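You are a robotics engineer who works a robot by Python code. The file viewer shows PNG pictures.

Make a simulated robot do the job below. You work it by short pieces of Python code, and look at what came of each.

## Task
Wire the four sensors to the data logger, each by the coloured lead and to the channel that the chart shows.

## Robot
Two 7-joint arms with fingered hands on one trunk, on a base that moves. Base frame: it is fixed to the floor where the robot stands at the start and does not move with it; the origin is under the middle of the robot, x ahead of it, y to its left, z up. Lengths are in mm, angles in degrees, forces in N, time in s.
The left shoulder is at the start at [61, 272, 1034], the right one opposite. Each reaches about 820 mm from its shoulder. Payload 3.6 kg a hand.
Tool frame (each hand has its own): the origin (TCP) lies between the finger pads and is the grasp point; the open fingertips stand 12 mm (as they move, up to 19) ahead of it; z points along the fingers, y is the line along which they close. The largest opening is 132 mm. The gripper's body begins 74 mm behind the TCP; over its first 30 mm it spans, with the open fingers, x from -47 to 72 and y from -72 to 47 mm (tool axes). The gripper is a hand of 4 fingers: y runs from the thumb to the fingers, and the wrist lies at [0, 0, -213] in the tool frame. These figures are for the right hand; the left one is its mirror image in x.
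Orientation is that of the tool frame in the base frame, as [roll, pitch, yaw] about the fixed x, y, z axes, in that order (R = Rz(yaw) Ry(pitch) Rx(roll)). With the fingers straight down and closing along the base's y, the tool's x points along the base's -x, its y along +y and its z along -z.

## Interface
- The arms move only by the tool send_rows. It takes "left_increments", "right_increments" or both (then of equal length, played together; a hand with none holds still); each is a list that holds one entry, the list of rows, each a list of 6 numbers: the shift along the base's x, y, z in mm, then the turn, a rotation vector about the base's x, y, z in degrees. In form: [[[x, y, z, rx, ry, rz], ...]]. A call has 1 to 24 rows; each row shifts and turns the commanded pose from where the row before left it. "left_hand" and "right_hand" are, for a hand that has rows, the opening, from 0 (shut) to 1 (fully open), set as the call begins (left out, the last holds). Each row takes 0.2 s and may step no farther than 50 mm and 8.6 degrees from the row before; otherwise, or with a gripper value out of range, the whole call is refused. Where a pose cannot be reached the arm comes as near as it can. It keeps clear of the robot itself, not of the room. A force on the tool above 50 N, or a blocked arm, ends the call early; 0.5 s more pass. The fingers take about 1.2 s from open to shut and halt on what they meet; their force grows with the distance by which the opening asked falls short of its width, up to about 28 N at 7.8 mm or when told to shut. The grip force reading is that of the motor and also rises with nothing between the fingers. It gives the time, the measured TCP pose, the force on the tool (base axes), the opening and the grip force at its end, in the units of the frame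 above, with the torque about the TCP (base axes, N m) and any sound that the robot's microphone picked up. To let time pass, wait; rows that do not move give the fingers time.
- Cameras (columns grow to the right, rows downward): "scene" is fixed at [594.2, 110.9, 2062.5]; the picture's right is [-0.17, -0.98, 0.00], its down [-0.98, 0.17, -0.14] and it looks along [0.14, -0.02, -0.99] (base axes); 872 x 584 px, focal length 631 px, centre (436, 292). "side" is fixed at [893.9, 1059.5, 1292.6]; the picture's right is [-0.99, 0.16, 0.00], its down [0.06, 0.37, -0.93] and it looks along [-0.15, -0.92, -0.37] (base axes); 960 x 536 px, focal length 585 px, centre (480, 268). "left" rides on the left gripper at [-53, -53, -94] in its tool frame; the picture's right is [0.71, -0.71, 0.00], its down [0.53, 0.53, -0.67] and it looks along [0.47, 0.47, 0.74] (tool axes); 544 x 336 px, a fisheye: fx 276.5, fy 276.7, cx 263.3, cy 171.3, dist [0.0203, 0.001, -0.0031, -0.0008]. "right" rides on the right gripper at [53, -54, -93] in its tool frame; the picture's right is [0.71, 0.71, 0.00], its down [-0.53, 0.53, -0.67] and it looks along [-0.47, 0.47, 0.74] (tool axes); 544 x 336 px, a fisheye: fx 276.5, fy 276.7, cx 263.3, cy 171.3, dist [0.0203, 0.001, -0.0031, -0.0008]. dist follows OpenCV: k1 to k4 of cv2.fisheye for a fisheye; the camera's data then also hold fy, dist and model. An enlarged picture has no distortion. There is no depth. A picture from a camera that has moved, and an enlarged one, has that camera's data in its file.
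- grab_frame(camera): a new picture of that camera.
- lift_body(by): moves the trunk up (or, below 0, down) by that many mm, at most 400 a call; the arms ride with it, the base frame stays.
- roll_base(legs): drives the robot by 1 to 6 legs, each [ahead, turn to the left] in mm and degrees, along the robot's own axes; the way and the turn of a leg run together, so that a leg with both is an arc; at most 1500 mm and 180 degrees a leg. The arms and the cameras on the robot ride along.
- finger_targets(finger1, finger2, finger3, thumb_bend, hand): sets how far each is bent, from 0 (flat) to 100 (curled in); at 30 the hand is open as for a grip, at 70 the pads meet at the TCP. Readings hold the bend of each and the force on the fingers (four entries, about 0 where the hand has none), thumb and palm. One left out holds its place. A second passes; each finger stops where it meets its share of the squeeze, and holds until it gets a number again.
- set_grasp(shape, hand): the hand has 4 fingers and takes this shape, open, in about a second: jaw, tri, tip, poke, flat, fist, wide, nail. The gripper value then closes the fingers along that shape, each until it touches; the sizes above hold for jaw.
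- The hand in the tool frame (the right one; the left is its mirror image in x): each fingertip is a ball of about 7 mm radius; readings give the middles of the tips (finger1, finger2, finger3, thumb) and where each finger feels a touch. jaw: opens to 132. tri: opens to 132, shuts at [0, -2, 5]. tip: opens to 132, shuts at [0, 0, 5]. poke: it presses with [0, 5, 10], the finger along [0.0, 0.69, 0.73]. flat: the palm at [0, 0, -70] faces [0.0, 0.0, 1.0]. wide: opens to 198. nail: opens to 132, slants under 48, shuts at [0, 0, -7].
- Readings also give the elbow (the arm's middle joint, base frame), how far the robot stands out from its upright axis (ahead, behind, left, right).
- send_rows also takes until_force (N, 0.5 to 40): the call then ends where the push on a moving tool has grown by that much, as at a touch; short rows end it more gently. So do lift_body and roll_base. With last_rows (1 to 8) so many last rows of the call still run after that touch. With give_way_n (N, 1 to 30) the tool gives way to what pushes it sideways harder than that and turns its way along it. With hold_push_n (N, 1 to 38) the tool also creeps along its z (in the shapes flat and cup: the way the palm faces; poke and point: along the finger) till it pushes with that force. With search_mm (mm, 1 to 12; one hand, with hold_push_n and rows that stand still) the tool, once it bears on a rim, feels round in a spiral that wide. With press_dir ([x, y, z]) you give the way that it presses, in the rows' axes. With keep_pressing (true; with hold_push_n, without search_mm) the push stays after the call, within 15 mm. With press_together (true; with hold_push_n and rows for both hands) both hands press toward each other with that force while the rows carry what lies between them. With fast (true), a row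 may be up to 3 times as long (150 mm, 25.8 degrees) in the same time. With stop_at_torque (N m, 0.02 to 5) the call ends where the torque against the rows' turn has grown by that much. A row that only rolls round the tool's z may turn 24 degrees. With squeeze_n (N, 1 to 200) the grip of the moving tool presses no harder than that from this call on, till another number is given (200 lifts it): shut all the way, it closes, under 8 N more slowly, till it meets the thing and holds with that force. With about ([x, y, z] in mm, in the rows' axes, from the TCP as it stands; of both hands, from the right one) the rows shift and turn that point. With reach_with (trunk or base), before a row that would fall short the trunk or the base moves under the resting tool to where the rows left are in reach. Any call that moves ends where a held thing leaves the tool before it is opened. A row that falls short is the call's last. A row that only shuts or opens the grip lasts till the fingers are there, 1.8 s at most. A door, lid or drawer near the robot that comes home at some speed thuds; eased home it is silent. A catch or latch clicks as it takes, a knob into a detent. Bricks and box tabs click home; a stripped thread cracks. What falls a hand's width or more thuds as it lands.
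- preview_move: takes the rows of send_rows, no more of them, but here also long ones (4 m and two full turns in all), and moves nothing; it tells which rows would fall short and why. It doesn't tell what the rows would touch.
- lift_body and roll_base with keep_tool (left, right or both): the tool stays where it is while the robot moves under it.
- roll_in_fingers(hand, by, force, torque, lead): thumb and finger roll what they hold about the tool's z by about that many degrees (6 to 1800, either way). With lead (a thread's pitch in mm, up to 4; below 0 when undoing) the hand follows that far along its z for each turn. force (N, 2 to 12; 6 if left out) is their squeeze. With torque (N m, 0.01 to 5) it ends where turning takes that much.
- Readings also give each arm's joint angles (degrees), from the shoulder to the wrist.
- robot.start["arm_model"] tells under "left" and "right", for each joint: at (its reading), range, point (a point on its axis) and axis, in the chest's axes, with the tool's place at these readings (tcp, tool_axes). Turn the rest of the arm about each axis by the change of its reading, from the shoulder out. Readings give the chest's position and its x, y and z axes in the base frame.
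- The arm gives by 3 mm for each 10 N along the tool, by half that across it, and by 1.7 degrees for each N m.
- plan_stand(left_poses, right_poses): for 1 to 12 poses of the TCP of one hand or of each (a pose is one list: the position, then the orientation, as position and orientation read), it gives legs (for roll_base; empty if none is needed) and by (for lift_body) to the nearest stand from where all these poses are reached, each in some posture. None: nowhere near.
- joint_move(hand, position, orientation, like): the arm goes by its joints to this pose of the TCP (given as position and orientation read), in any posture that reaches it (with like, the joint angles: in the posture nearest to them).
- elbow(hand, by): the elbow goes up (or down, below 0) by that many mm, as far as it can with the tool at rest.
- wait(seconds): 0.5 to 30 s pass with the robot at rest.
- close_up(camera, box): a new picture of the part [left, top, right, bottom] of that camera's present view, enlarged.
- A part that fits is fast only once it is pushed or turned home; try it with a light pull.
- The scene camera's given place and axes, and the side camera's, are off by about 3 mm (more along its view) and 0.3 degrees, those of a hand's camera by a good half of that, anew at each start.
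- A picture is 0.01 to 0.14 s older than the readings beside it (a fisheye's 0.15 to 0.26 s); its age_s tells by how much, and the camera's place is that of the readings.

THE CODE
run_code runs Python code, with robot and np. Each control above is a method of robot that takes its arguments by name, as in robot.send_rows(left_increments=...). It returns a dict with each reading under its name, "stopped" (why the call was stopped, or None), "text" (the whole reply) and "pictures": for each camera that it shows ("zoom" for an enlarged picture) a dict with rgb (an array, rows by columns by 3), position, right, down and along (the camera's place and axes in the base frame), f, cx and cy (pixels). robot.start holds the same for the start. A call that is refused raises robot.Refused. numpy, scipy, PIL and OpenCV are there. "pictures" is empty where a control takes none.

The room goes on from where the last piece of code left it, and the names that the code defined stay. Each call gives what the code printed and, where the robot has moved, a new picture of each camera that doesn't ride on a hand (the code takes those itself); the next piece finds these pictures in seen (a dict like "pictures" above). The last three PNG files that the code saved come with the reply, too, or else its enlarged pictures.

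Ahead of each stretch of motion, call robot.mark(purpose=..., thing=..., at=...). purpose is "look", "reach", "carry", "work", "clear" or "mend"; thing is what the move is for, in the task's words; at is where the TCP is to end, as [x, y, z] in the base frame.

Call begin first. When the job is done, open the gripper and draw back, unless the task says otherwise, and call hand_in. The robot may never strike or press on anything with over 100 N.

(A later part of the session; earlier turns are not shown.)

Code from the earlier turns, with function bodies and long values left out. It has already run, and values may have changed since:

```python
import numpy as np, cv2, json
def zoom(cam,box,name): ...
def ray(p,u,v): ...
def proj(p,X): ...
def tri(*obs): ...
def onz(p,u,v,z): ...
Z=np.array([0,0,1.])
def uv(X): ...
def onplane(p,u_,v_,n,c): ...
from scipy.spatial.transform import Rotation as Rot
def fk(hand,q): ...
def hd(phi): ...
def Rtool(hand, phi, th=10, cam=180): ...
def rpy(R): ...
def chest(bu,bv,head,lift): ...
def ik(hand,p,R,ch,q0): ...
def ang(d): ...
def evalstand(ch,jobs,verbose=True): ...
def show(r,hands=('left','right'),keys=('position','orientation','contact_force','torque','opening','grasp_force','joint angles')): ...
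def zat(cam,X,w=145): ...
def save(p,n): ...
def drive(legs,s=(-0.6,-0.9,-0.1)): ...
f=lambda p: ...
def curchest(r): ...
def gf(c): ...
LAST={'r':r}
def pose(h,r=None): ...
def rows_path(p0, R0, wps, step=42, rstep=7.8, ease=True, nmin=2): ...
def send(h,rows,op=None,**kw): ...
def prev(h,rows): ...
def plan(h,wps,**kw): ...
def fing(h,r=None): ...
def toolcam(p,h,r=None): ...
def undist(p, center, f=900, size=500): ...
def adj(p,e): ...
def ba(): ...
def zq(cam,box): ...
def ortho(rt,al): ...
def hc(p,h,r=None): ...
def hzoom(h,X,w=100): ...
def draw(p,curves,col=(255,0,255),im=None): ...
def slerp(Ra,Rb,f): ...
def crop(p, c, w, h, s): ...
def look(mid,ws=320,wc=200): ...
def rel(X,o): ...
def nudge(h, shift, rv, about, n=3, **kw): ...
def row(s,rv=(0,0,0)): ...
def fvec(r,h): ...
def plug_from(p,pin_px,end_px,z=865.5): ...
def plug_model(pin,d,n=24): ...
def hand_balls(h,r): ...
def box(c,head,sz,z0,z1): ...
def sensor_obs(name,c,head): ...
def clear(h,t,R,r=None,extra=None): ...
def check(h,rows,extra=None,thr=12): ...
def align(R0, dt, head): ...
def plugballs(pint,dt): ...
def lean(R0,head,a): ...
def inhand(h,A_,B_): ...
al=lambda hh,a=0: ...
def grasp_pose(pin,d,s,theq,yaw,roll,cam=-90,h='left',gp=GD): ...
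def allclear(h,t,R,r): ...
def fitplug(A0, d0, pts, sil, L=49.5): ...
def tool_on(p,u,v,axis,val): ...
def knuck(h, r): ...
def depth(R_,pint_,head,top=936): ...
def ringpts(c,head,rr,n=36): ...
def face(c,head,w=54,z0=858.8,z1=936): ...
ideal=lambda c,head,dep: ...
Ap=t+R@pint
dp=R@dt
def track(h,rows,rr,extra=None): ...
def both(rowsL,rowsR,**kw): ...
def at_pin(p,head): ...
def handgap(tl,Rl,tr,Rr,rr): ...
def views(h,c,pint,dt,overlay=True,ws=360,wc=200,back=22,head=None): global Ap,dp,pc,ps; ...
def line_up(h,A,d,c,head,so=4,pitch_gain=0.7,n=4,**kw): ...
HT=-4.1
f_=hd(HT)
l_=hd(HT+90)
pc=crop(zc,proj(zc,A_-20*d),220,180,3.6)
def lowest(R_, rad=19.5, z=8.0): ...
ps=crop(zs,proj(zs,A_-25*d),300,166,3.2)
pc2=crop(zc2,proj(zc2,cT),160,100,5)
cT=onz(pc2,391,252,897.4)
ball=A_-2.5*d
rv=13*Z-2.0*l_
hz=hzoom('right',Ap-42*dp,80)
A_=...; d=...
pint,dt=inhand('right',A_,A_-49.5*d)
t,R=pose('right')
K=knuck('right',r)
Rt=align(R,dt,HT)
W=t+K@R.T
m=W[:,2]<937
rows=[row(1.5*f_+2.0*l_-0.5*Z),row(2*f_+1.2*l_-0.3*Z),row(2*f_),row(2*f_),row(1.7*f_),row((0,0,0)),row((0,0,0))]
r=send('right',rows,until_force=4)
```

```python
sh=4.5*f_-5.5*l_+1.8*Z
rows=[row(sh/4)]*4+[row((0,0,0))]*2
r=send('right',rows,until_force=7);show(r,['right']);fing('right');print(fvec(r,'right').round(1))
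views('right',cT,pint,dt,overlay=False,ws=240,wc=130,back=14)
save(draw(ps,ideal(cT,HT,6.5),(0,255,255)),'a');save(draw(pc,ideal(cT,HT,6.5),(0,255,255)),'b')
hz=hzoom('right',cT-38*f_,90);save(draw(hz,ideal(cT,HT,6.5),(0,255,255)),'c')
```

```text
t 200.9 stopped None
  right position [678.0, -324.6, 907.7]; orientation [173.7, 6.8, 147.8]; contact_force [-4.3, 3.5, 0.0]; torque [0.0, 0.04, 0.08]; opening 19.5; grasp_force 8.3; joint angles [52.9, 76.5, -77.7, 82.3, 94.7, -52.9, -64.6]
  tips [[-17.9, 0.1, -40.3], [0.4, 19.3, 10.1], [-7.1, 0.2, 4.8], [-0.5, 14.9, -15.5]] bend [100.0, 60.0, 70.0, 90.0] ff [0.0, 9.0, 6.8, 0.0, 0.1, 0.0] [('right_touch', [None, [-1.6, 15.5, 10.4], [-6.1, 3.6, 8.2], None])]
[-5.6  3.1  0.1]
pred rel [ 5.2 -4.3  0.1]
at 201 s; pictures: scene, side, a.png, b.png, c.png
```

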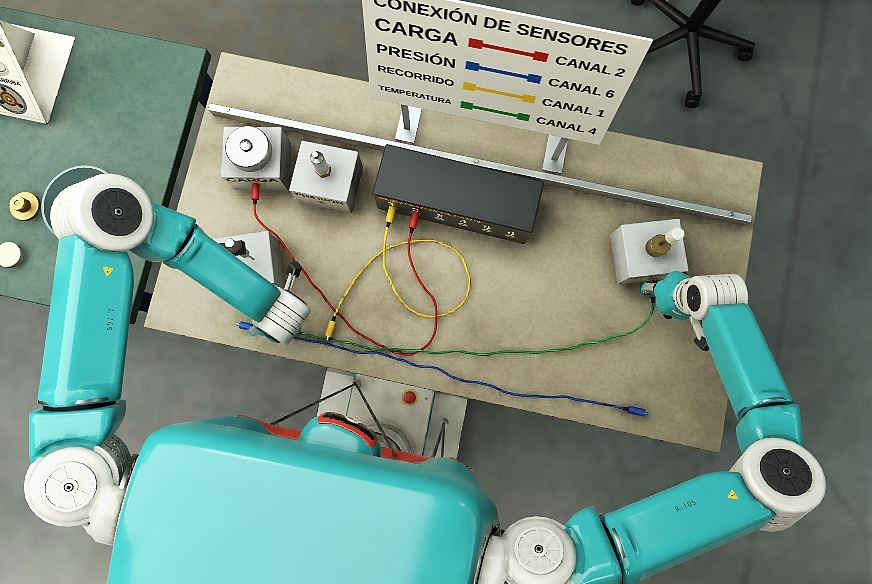

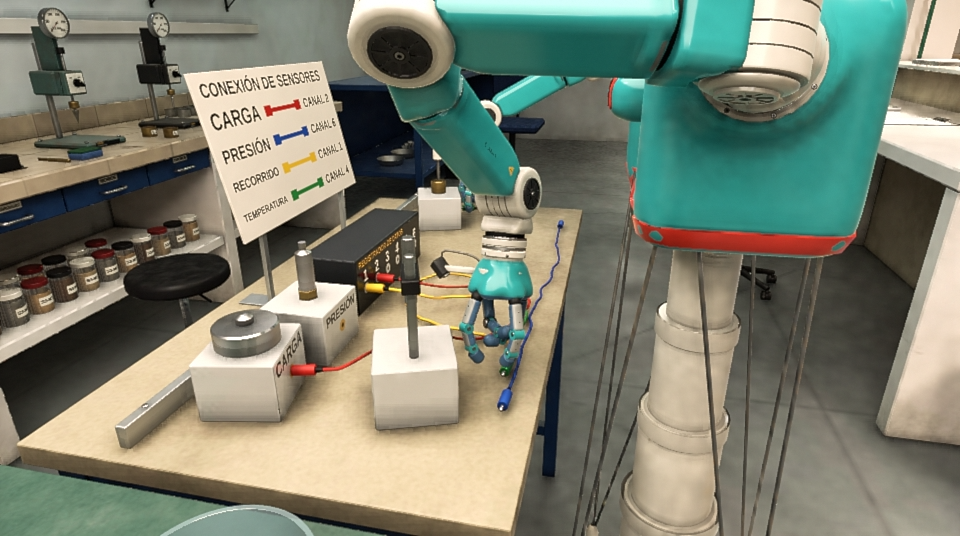

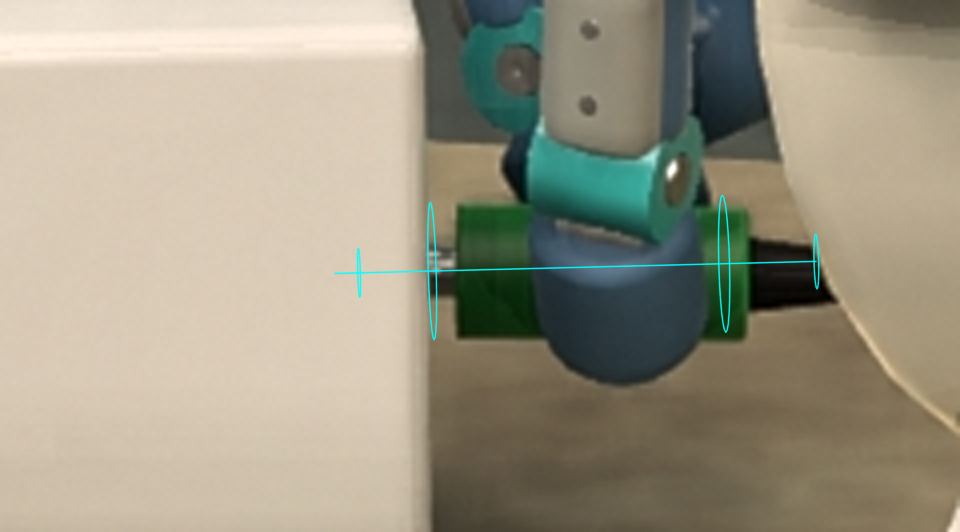

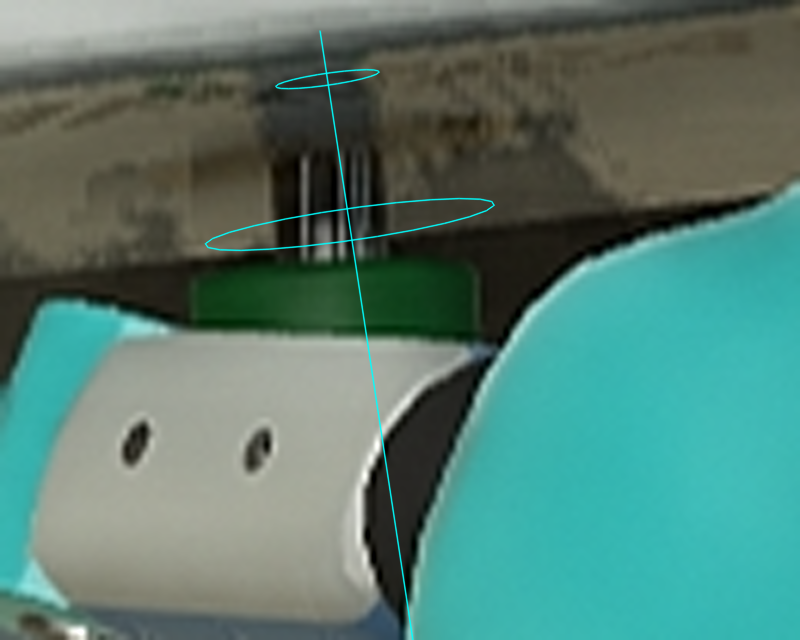

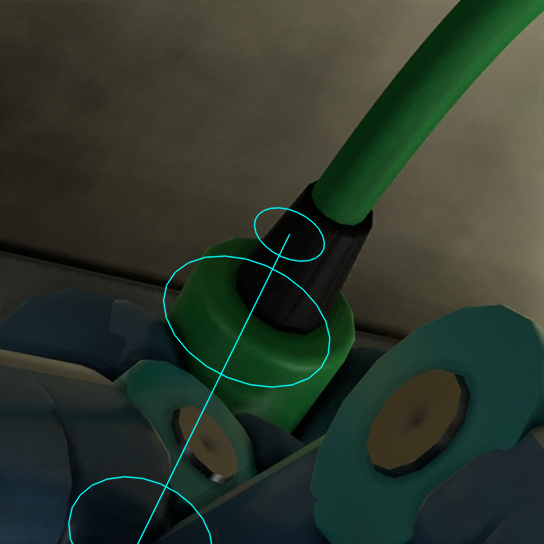

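```python
sh=2.5*f_-4.0*l_+0.4*Z
rows=[row(sh/3)]*3+[row((0,0,0))]*2
r=send('right',rows,until_force=7);show(r,['right']);fing('right');print(fvec(r,'right').round(1))
views('right',cT,pint,dt,overlay=False,ws=240,wc=130,back=14)
save(draw(ps,ideal(cT,HT,6.5),(0,255,255)),'a');save(draw(pc,ideal(cT,HT,6.5),(0,255,255)),'b')
hz=hzoom('right',cT-38*f_,90);save(draw(hz,ideal(cT,HT,6.5),(0,255,255)),'c')
```

```text
t 202.1 stopped None
  right position [678.1, -329.3, 907.4]; orientation [173.8, 6.6, 147.9]; contact_force [-6.4, 3.4, 0.4]; torque [0.04, 0.06, 0.17]; opening 19.5; grasp_force 8.5; joint angles [52.9, 76.2, -77.5, 81.0, 95.2, -53.4, -65.8]
  tips [[-17.9, 0.1, -40.3], [0.4, 19.3, 10.1], [-7.6, 0.4, 5.6], [-0.5, 14.9, -15.5]] bend [100.0, 60.0, 69.0, 90.0] ff [0.0, 10.3, 6.6, 0.0, 0.0, 0.0] [('right_touch', [None, [-1.6, 17.2, 9.7], [-6.1, 3.1, 7.6], None])]
[-7.3  3.3 -0.2]
pred rel [ 5.6 -8.9 -0.4]
at 202 s; pictures: scene, side, a.png, b.png, c.png
```

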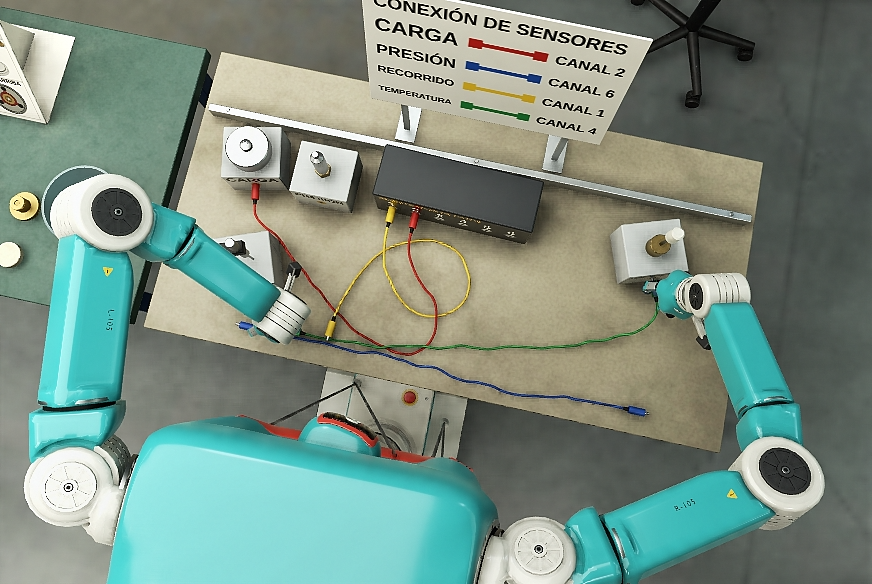

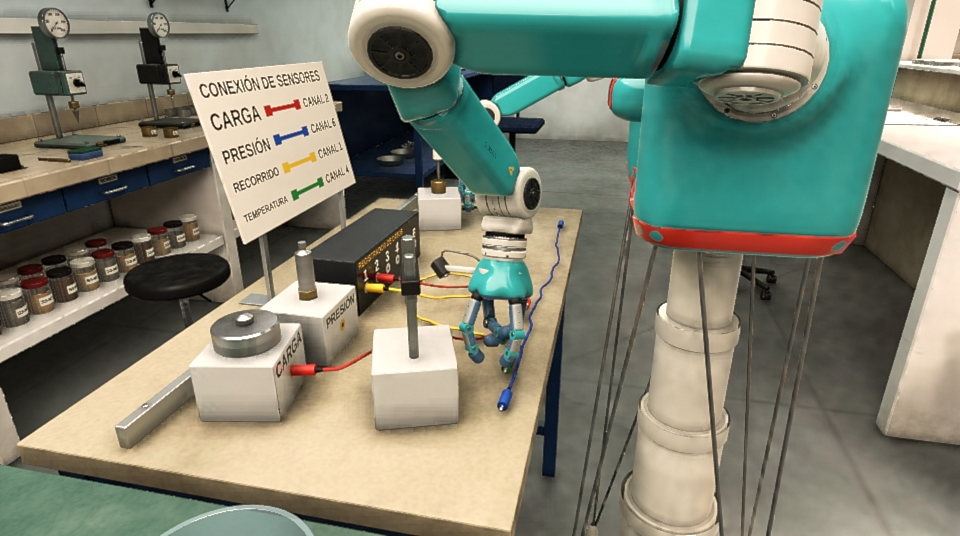

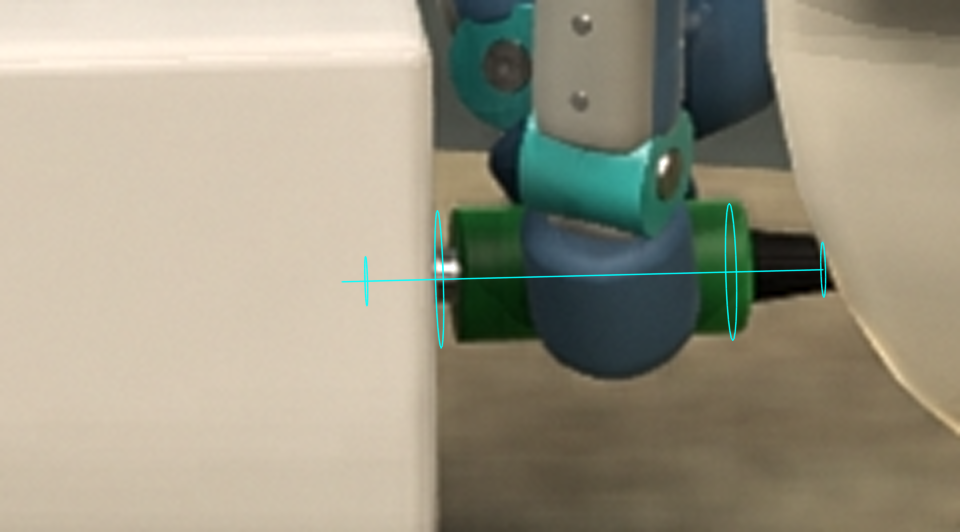

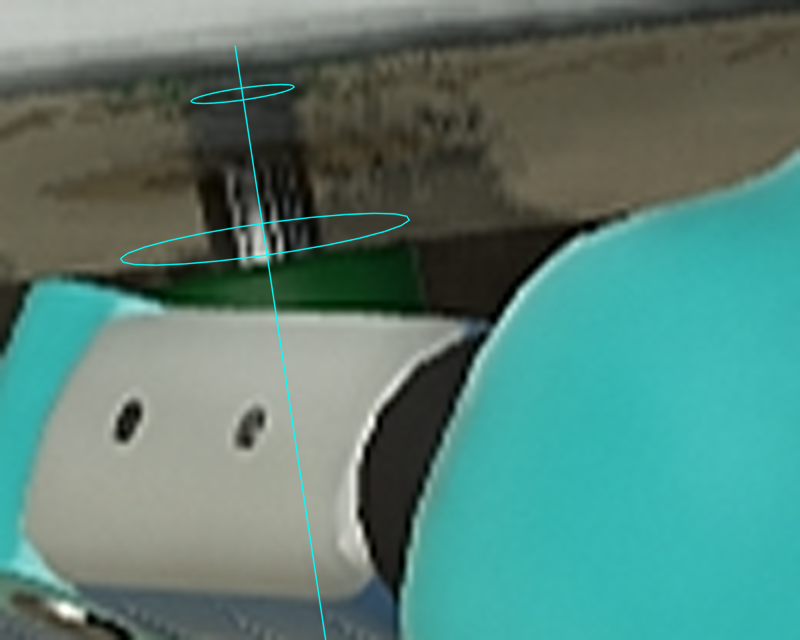

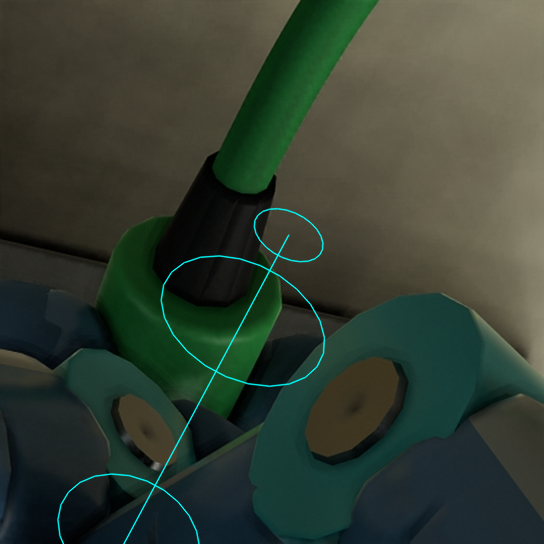

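```python
sh=2.6*f_+1.6*l_-0.2*Z
rows=[row(sh/2)]*2+[row((0,0,0))]*2
r=send('right',rows);show(r,['right']);fing('right');print(fvec(r,'right').round(1))
views('right',cT,pint,dt,overlay=False,ws=240,wc=130,back=14)
save(draw(ps,ideal(cT,HT,6.5),(0,255,255)),'a');save(draw(pc,ideal(cT,HT,6.5),(0,255,255)),'b')
```

```text
t 203.0 stopped None
  right position [678.8, -328.4, 908.1]; orientation [173.7, 6.6, 148.3]; contact_force [-8.8, 4.0, 0.8]; torque [0.04, -0.04, 0.09]; opening 19.7; grasp_force 10.7; joint angles [52.9, 75.9, -77.4, 80.7, 95.2, -53.5, -66.0]
  tips [[-17.9, 0.1, -40.3], [0.4, 19.3, 10.1], [-6.4, 0.5, 6.4], [-0.5, 14.9, -15.5]] bend [100.0, 60.0, 69.0, 89.0] ff [0.0, 11.2, 9.7, 0.0, 0.0, 0.0] [('right_touch', [None, [-1.7, 17.2, 10.0], [-5.0, 2.7, 8.4], None])]
[-9.8  2.9  0.2]
pred rel [ 6.3 -7.7  0.4]
at 203 s; pictures: scene, side, a.png, b.png
```

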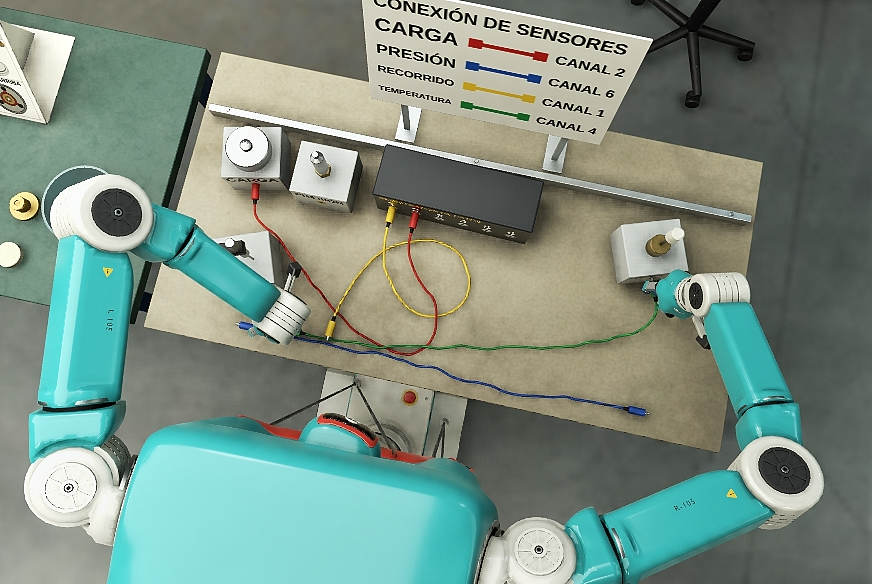

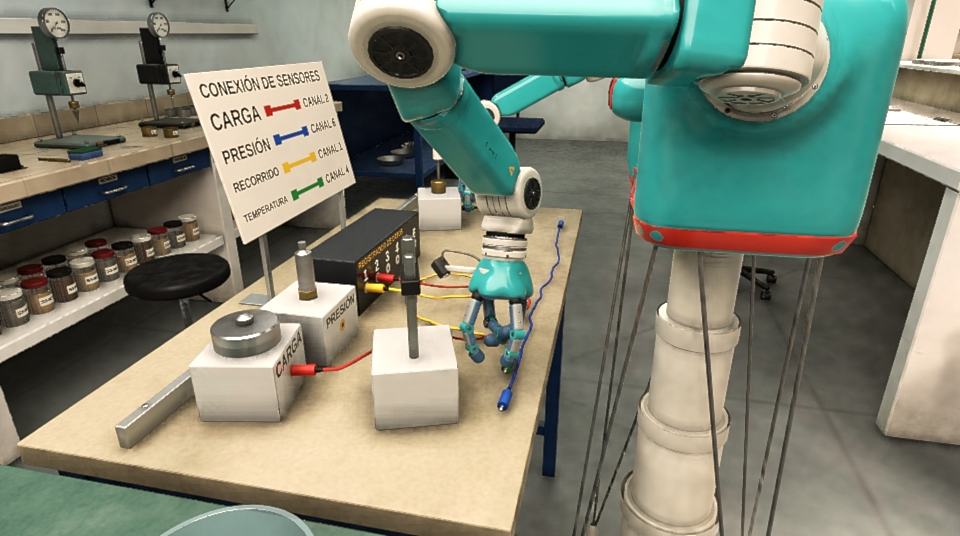

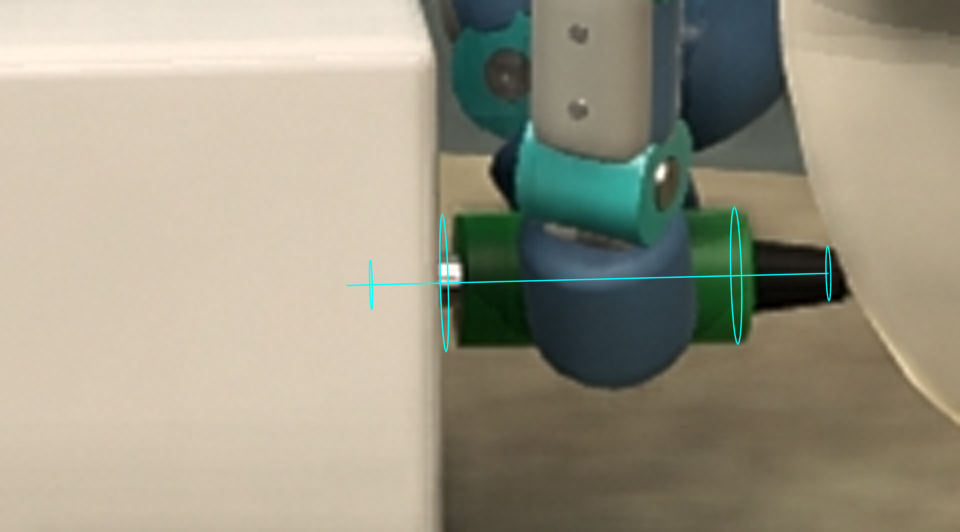

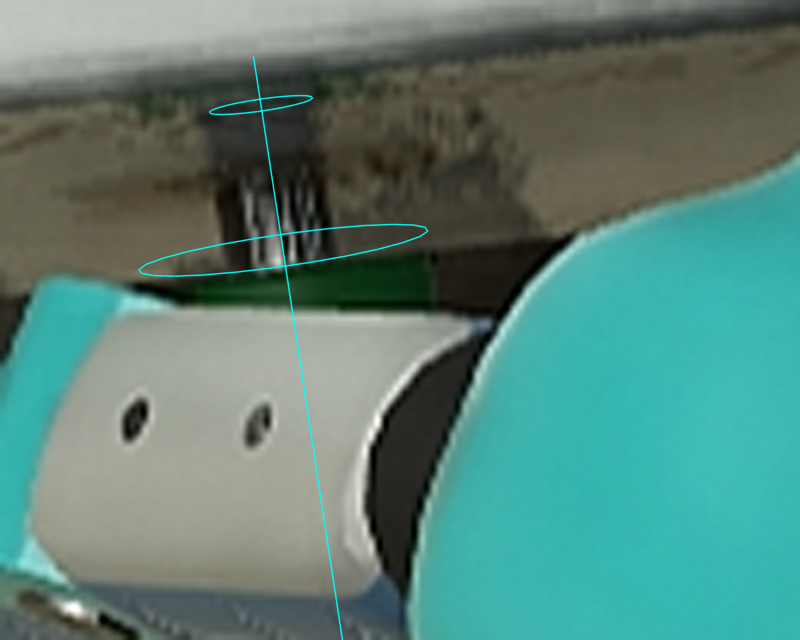

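```python
r=send('right',[row(-3.5*f_+0.5*l_),row(-3.3*f_+0.5*l_)]);print(fvec(r,'right').round(1))
r=robot.finger_targets(finger2=58,finger3=61,hand='right');LAST['r']=r;fing('right');print(fvec(r,'right').round(1))
views('right',cT,pint,dt,overlay=False,ws=240,wc=130,back=14)
save(draw(ps,ideal(cT,HT,5.5),(0,255,255)),'a');save(draw(pc,ideal(cT,HT,5.5),(0,255,255)),'b')
hz=hzoom('right',cT-38*f_,90);save(draw(hz,ideal(cT,HT,5.5),(0,255,255)),'c')
t,R=pose('right');print((R.T@(cT-27*f_-t)).round(1),(R.T@f_).round(2))
```

```text
[-0.1  1.8 -1.2]
  tips [[-17.9, 0.1, -40.3], [0.3, 25.1, 8.1], [-19.6, 0.1, 5.1], [-0.5, 14.9, -15.5]] bend [100.0, 57.0, 62.0, 88.0] ff [0.1, 0.1, 7.2, 0.1, 0.0, 0.0] [('right_touch', [None, None, [-48.0, 3.4, -26.4], None])]
[-4.5  3.2 -0.3]
pred rel [-0.6 -8.1  0.1]
[-4.5 12.9 12.3] [-0.88  0.46  0.16]
at 206 s; pictures: scene, side, a.png, b.png, c.png
```

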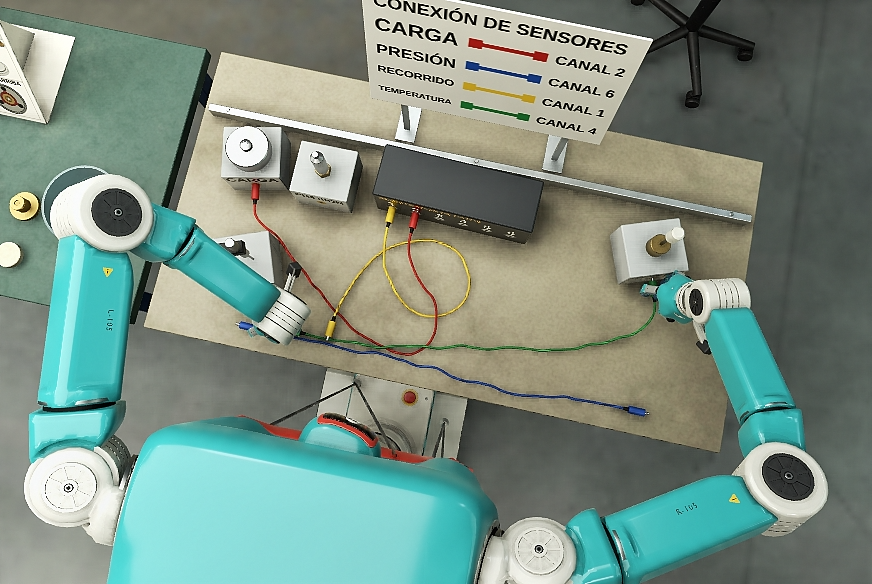

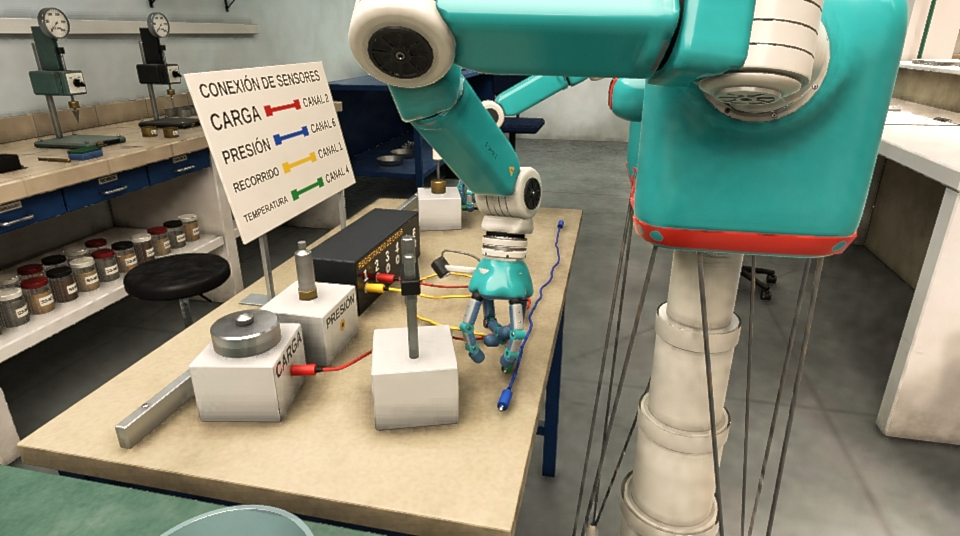

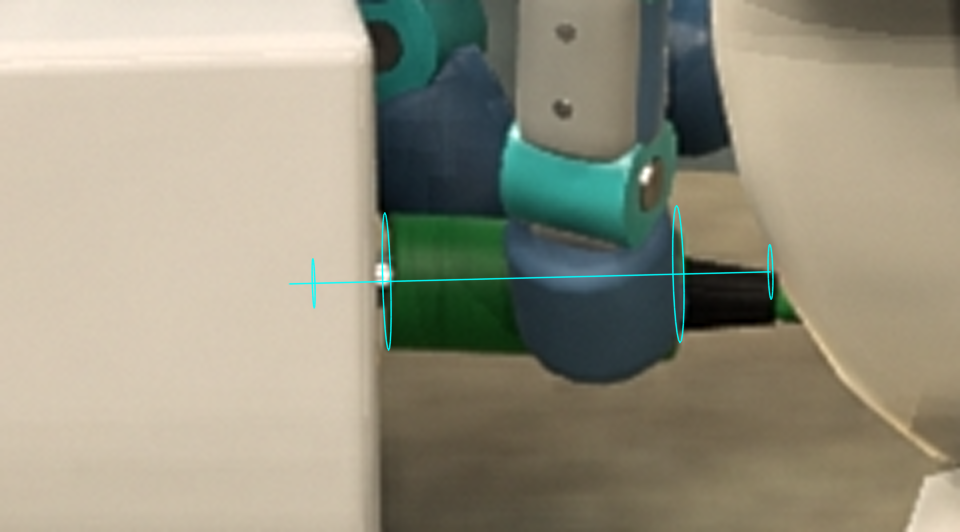

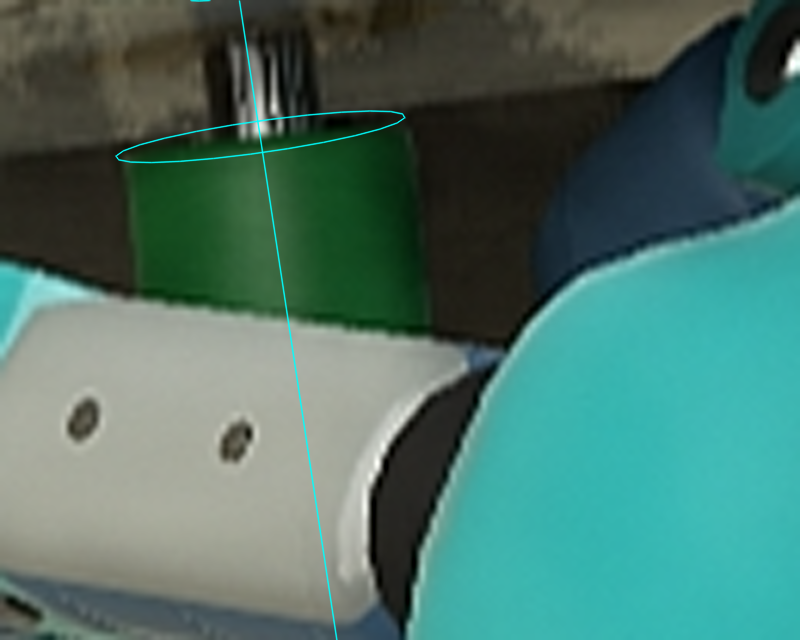

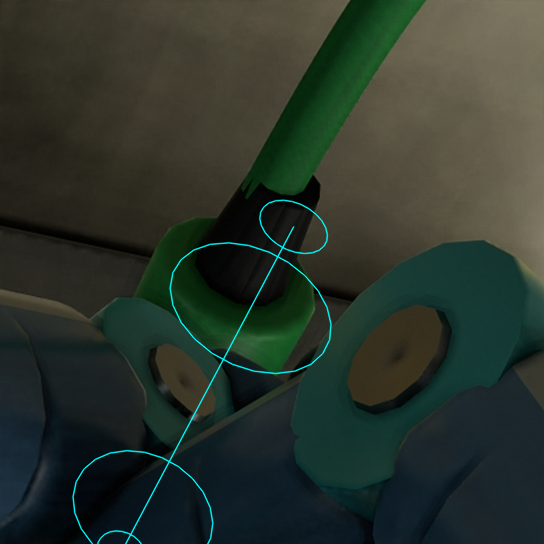

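```python
t,R=pose('right')
Rn=Rtool('right',HT,17);tn=cT-28.5*f_-1.8*l_-Rn@np.array([-7.6,7.6,8.3])-1.8*f_+1.3*l_
print((tn-t).round(1),np.degrees(Rot.from_matrix(Rn@R.T).as_rotvec()).round(1))
rows=plan('right',[(t+0.5*(tn-t)-2*f_,slerp(R,Rn,0.4)),(tn,Rn)],step=6,rstep=5)
t_,R_=t.copy(),R.copy()
for w in rows:
    t_=t_+np.array(w[:3]);R_=Rot.from_rotvec(np.radians(w[3:])).as_matrix()@R_
    print([rel(t_+R_@np.array(q),cT-1.8*l_).round(1) for q in r['right_fingertips'][1:3]])
r=send('right',rows);show(r,['right']);fing('right')
views('right',cT,pint,dt,overlay=False,ws=240,wc=130,back=14)
save(draw(ps,ideal(cT,HT,5.5),(0,255,255)),'a');save(draw(pc,ideal(cT,HT,5.5),(0,255,255)),'b')
hz=hzoom('right',cT-38*f_,90);save(draw(hz,ideal(cT,HT,5.5),(0,255,255)),'c')
t,R=pose('right');print((R.T@(cT-28.5*f_-t)).round(1),(R.T@f_).round(2))
```

```text
[-3.5  9.6 -5.4] [  1.2  -7.6 -17.3]
[array([-27.3,  15.9,   4.2]), array([-23.1, -15.8,   6.8])]
[array([-27.5,  17.8,   3.1]), array([-26. , -14.2,   5.6])]
[array([-25.8,  18.9,   2.5]), array([-27.1, -13.1,   4.7])]
[array([-24.5,  19.3,   2.2]), array([-27.9, -12.6,   4.2])]
[array([-23.9,  19.3,   2.2]), array([-28.2, -12.5,   4. ])]
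t 207.9 stopped None
  right position [673.5, -319.0, 903.7]; orientation [167.8, 11.8, 129.8]; contact_force [0.0, 0.0, 0.5]; torque [0.03, 0.01, 0.03]; opening 19.9; grasp_force 0.1; joint angles [48.5, 80.8, -77.1, 90.7, 86.8, -41.6, -40.2]
  tips [[-17.9, 0.1, -40.3], [0.1, 27.2, 4.8], [-20.2, 0.4, 5.4], [-0.5, 14.9, -15.5]] bend [100.0, 57.0, 61.0, 90.0] ff [0.0, 0.0, 0.1, 0.1, 0.0, 0.0] []
pred rel [  0.2 -10.2   1. ]
[-4.6  5.5  8.7] [-0.68  0.67  0.29]
at 208 s; pictures: scene, side, a.png, b.png, c.png
```

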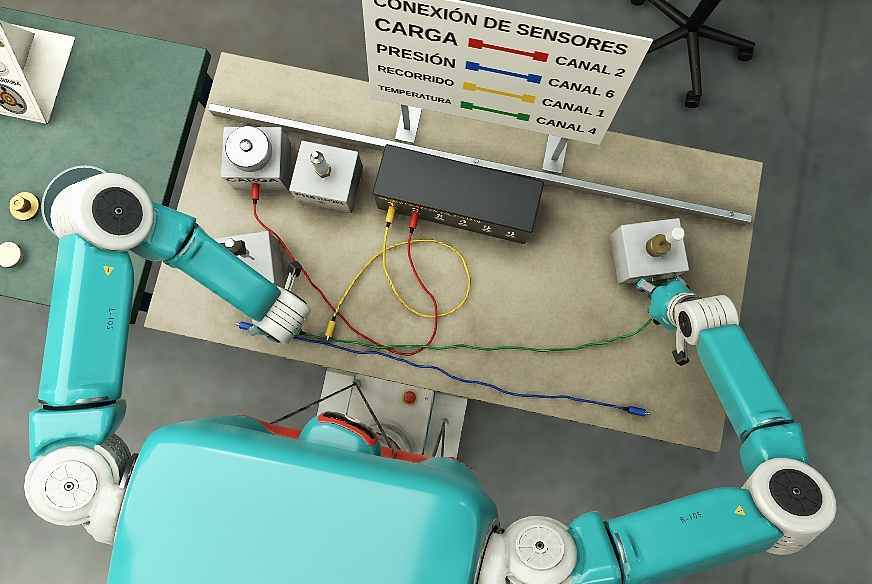

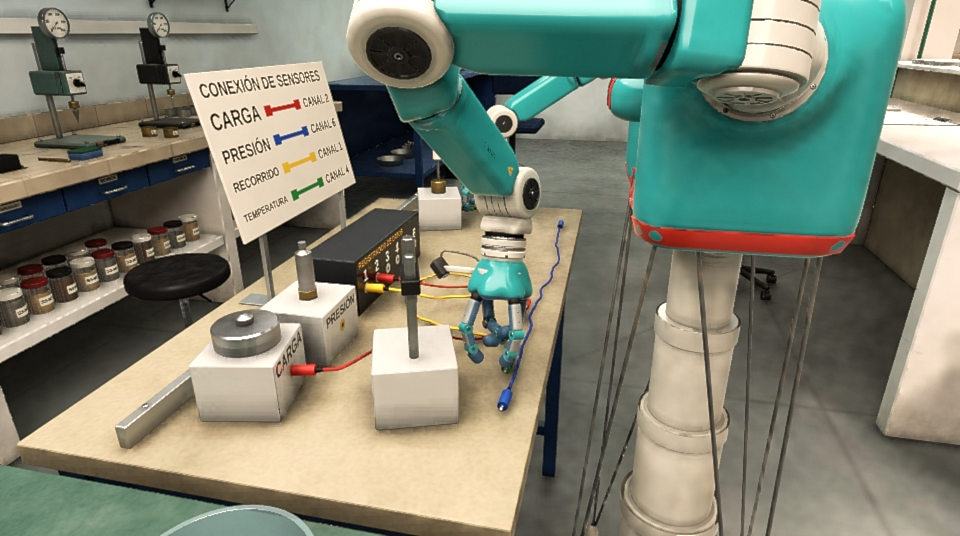

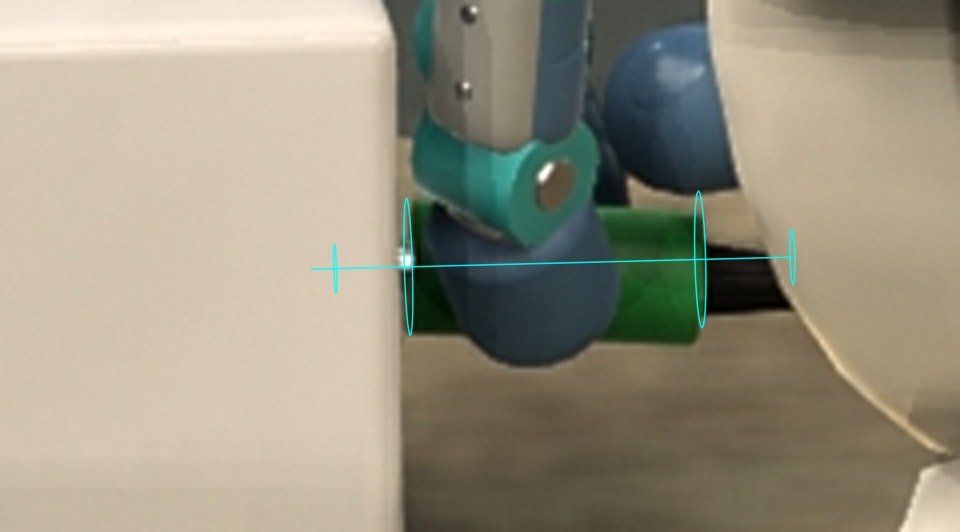

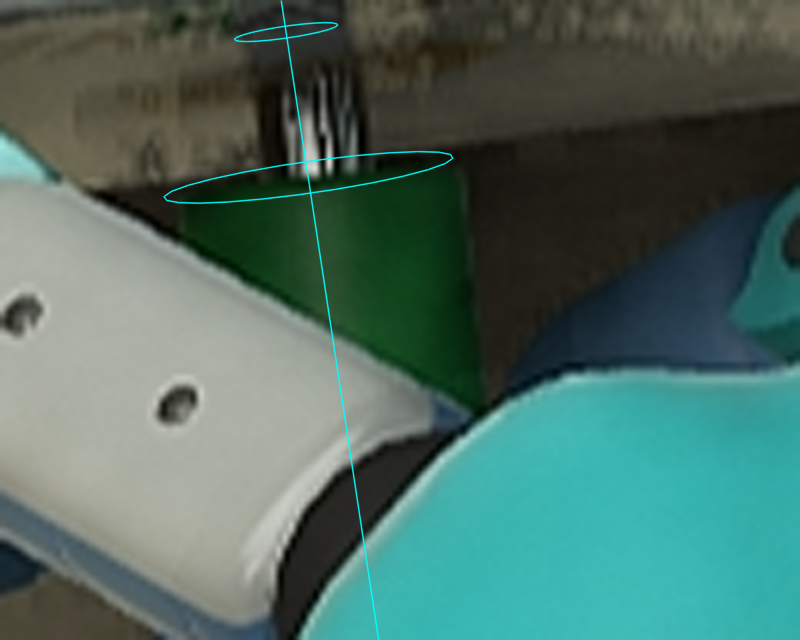

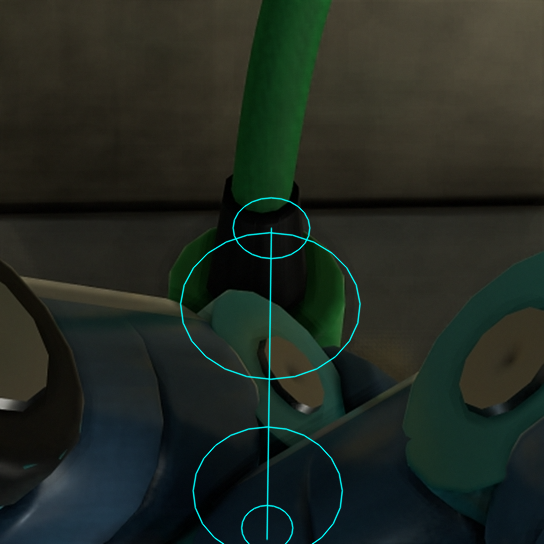

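```python
r=robot.finger_targets(finger2=76,finger3=76,hand='right');LAST['r']=r;fing('right');print(fvec(r,'right').round(1))
views('right',cT,pint,dt,overlay=False,ws=240,wc=130,back=14)
save(draw(ps,ideal(cT,HT,5.5),(0,255,255)),'a');save(draw(pc,ideal(cT,HT,5.5),(0,255,255)),'b')
```

```text
tips [[-17.9, 0.1, -40.3], [1.0, 18.6, 7.0], [-11.3, 1.3, 4.2], [-0.5, 14.9, -15.5]] bend [100.0, 63.0, 67.0, 89.0] ff [0.1, 8.9, 9.6, 0.0, 0.0, 0.0] [('right_touch', [None, [-1.5, 13.9, 7.8], [-9.0, 3.1, 8.8], None])]
[ 1.1 -1.1  0.5]
pred rel [  2.5 -10.6   1. ]
at 209 s; pictures: scene, side, a.png, b.png
```

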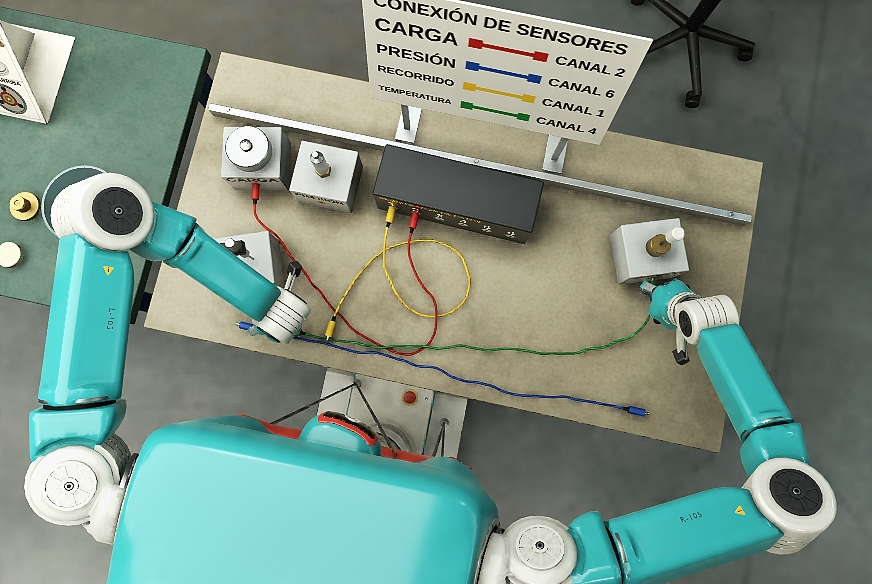

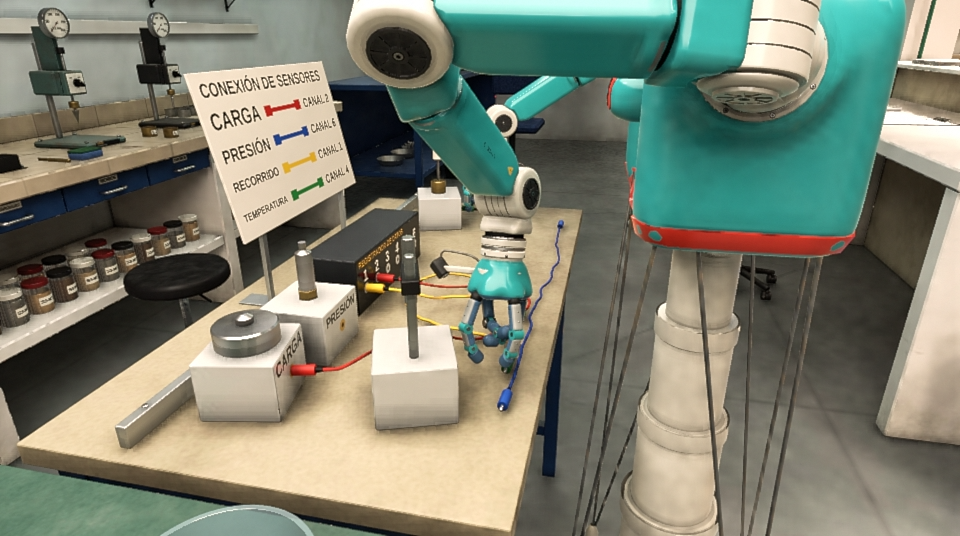

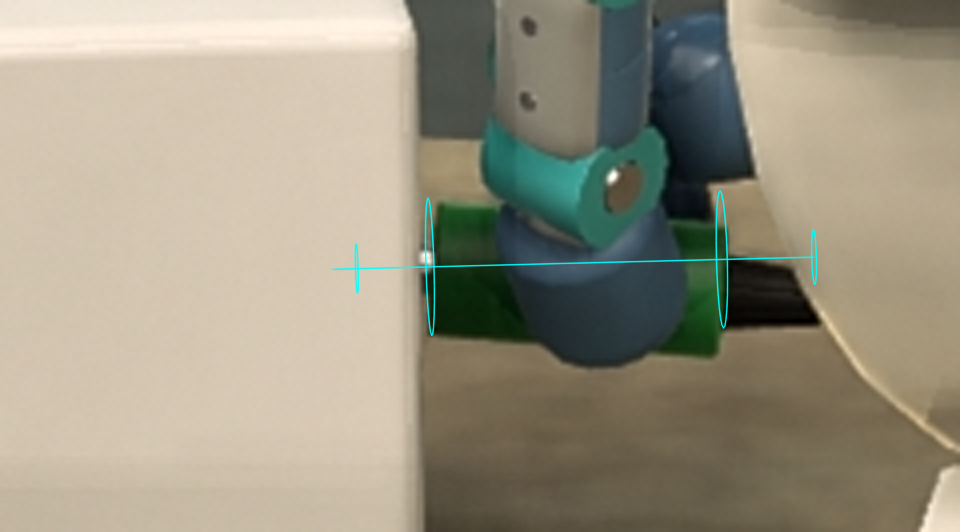

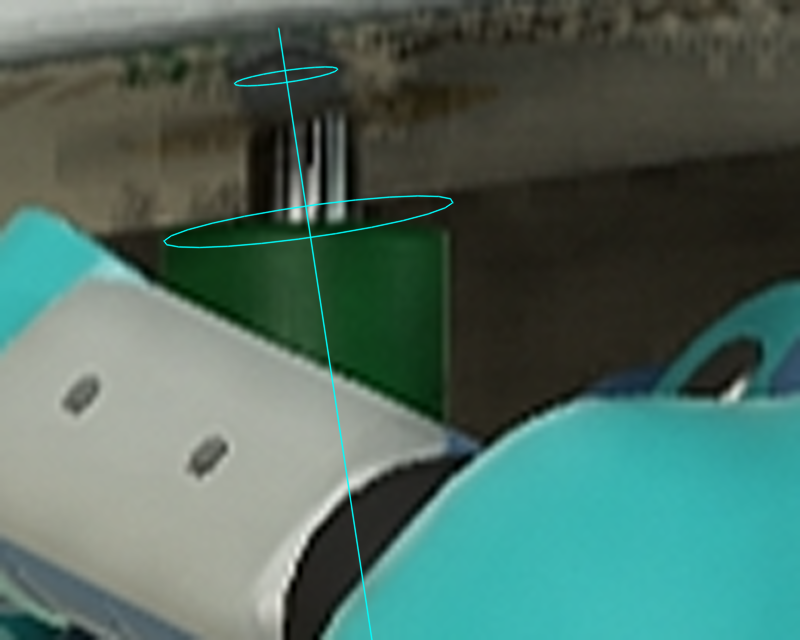

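```python
rows=[row(2*f_-1.8*l_+1.0*Z),row(3*f_-1.4*l_+0.8*Z),row(3*f_),row((0,0,0))]
r=send('right',rows);fing('right');print(fvec(r,'right').round(1))
F=fvec(r,'right')
if abs(F[1])<3 and abs(F[2])<3:
    r=send('right',[row(3*f_),row(2.5*f_),row(1.5*f_),row((0,0,0)),row((0,0,0))]);show(r,['right']);fing('right');print(fvec(r,'right').round(1))
views('right',cT,pint,dt,overlay=False,ws=240,wc=130,back=14)
save(draw(ps,ideal(cT,HT,10),(0,255,255)),'a');save(draw(pc,ideal(cT,HT,10),(0,255,255)),'b')
```

```text
tips [[-17.9, 0.1, -40.3], [1.0, 18.6, 7.0], [-10.6, -0.4, 4.0], [0.4, 14.9, -16.2]] bend [100.0, 63.0, 68.0, 89.0] ff [0.1, 14.8, 13.6, 0.1, 0.0, 0.0] [('right_touch', [None, [-1.7, 14.4, 8.5], [-8.8, 4.0, 9.9], None])]
[-9.6  1.6 -0.3]
t 211.1 stopped None
  right position [678.7, -321.6, 902.6]; orientation [168.5, 11.0, 130.1]; contact_force [-15.8, 4.4, 0.6]; torque [0.05, 0.03, 0.13]; opening 19.3; grasp_force 18.3; joint angles [50.8, 79.5, -79.0, 88.2, 89.0, -42.8, -42.2]
  tips [[-17.9, 0.1, -40.3], [0.1, 16.9, 6.7], [-10.6, -0.4, 4.0], [-0.5, 15.1, -15.5]] bend [100.0, 63.0, 68.0, 89.0] ff [0.0, 19.5, 17.2, 0.0, 0.0, 0.1] [('right_touch', [None, [-2.0, 14.3, 7.4], [-9.1, 2.3, 8.9], None])]
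[-15.5   3.6   1.1]
pred rel [  5.5 -12.3  -0.8]
at 211 s; pictures: scene, side, a.png, b.png
```

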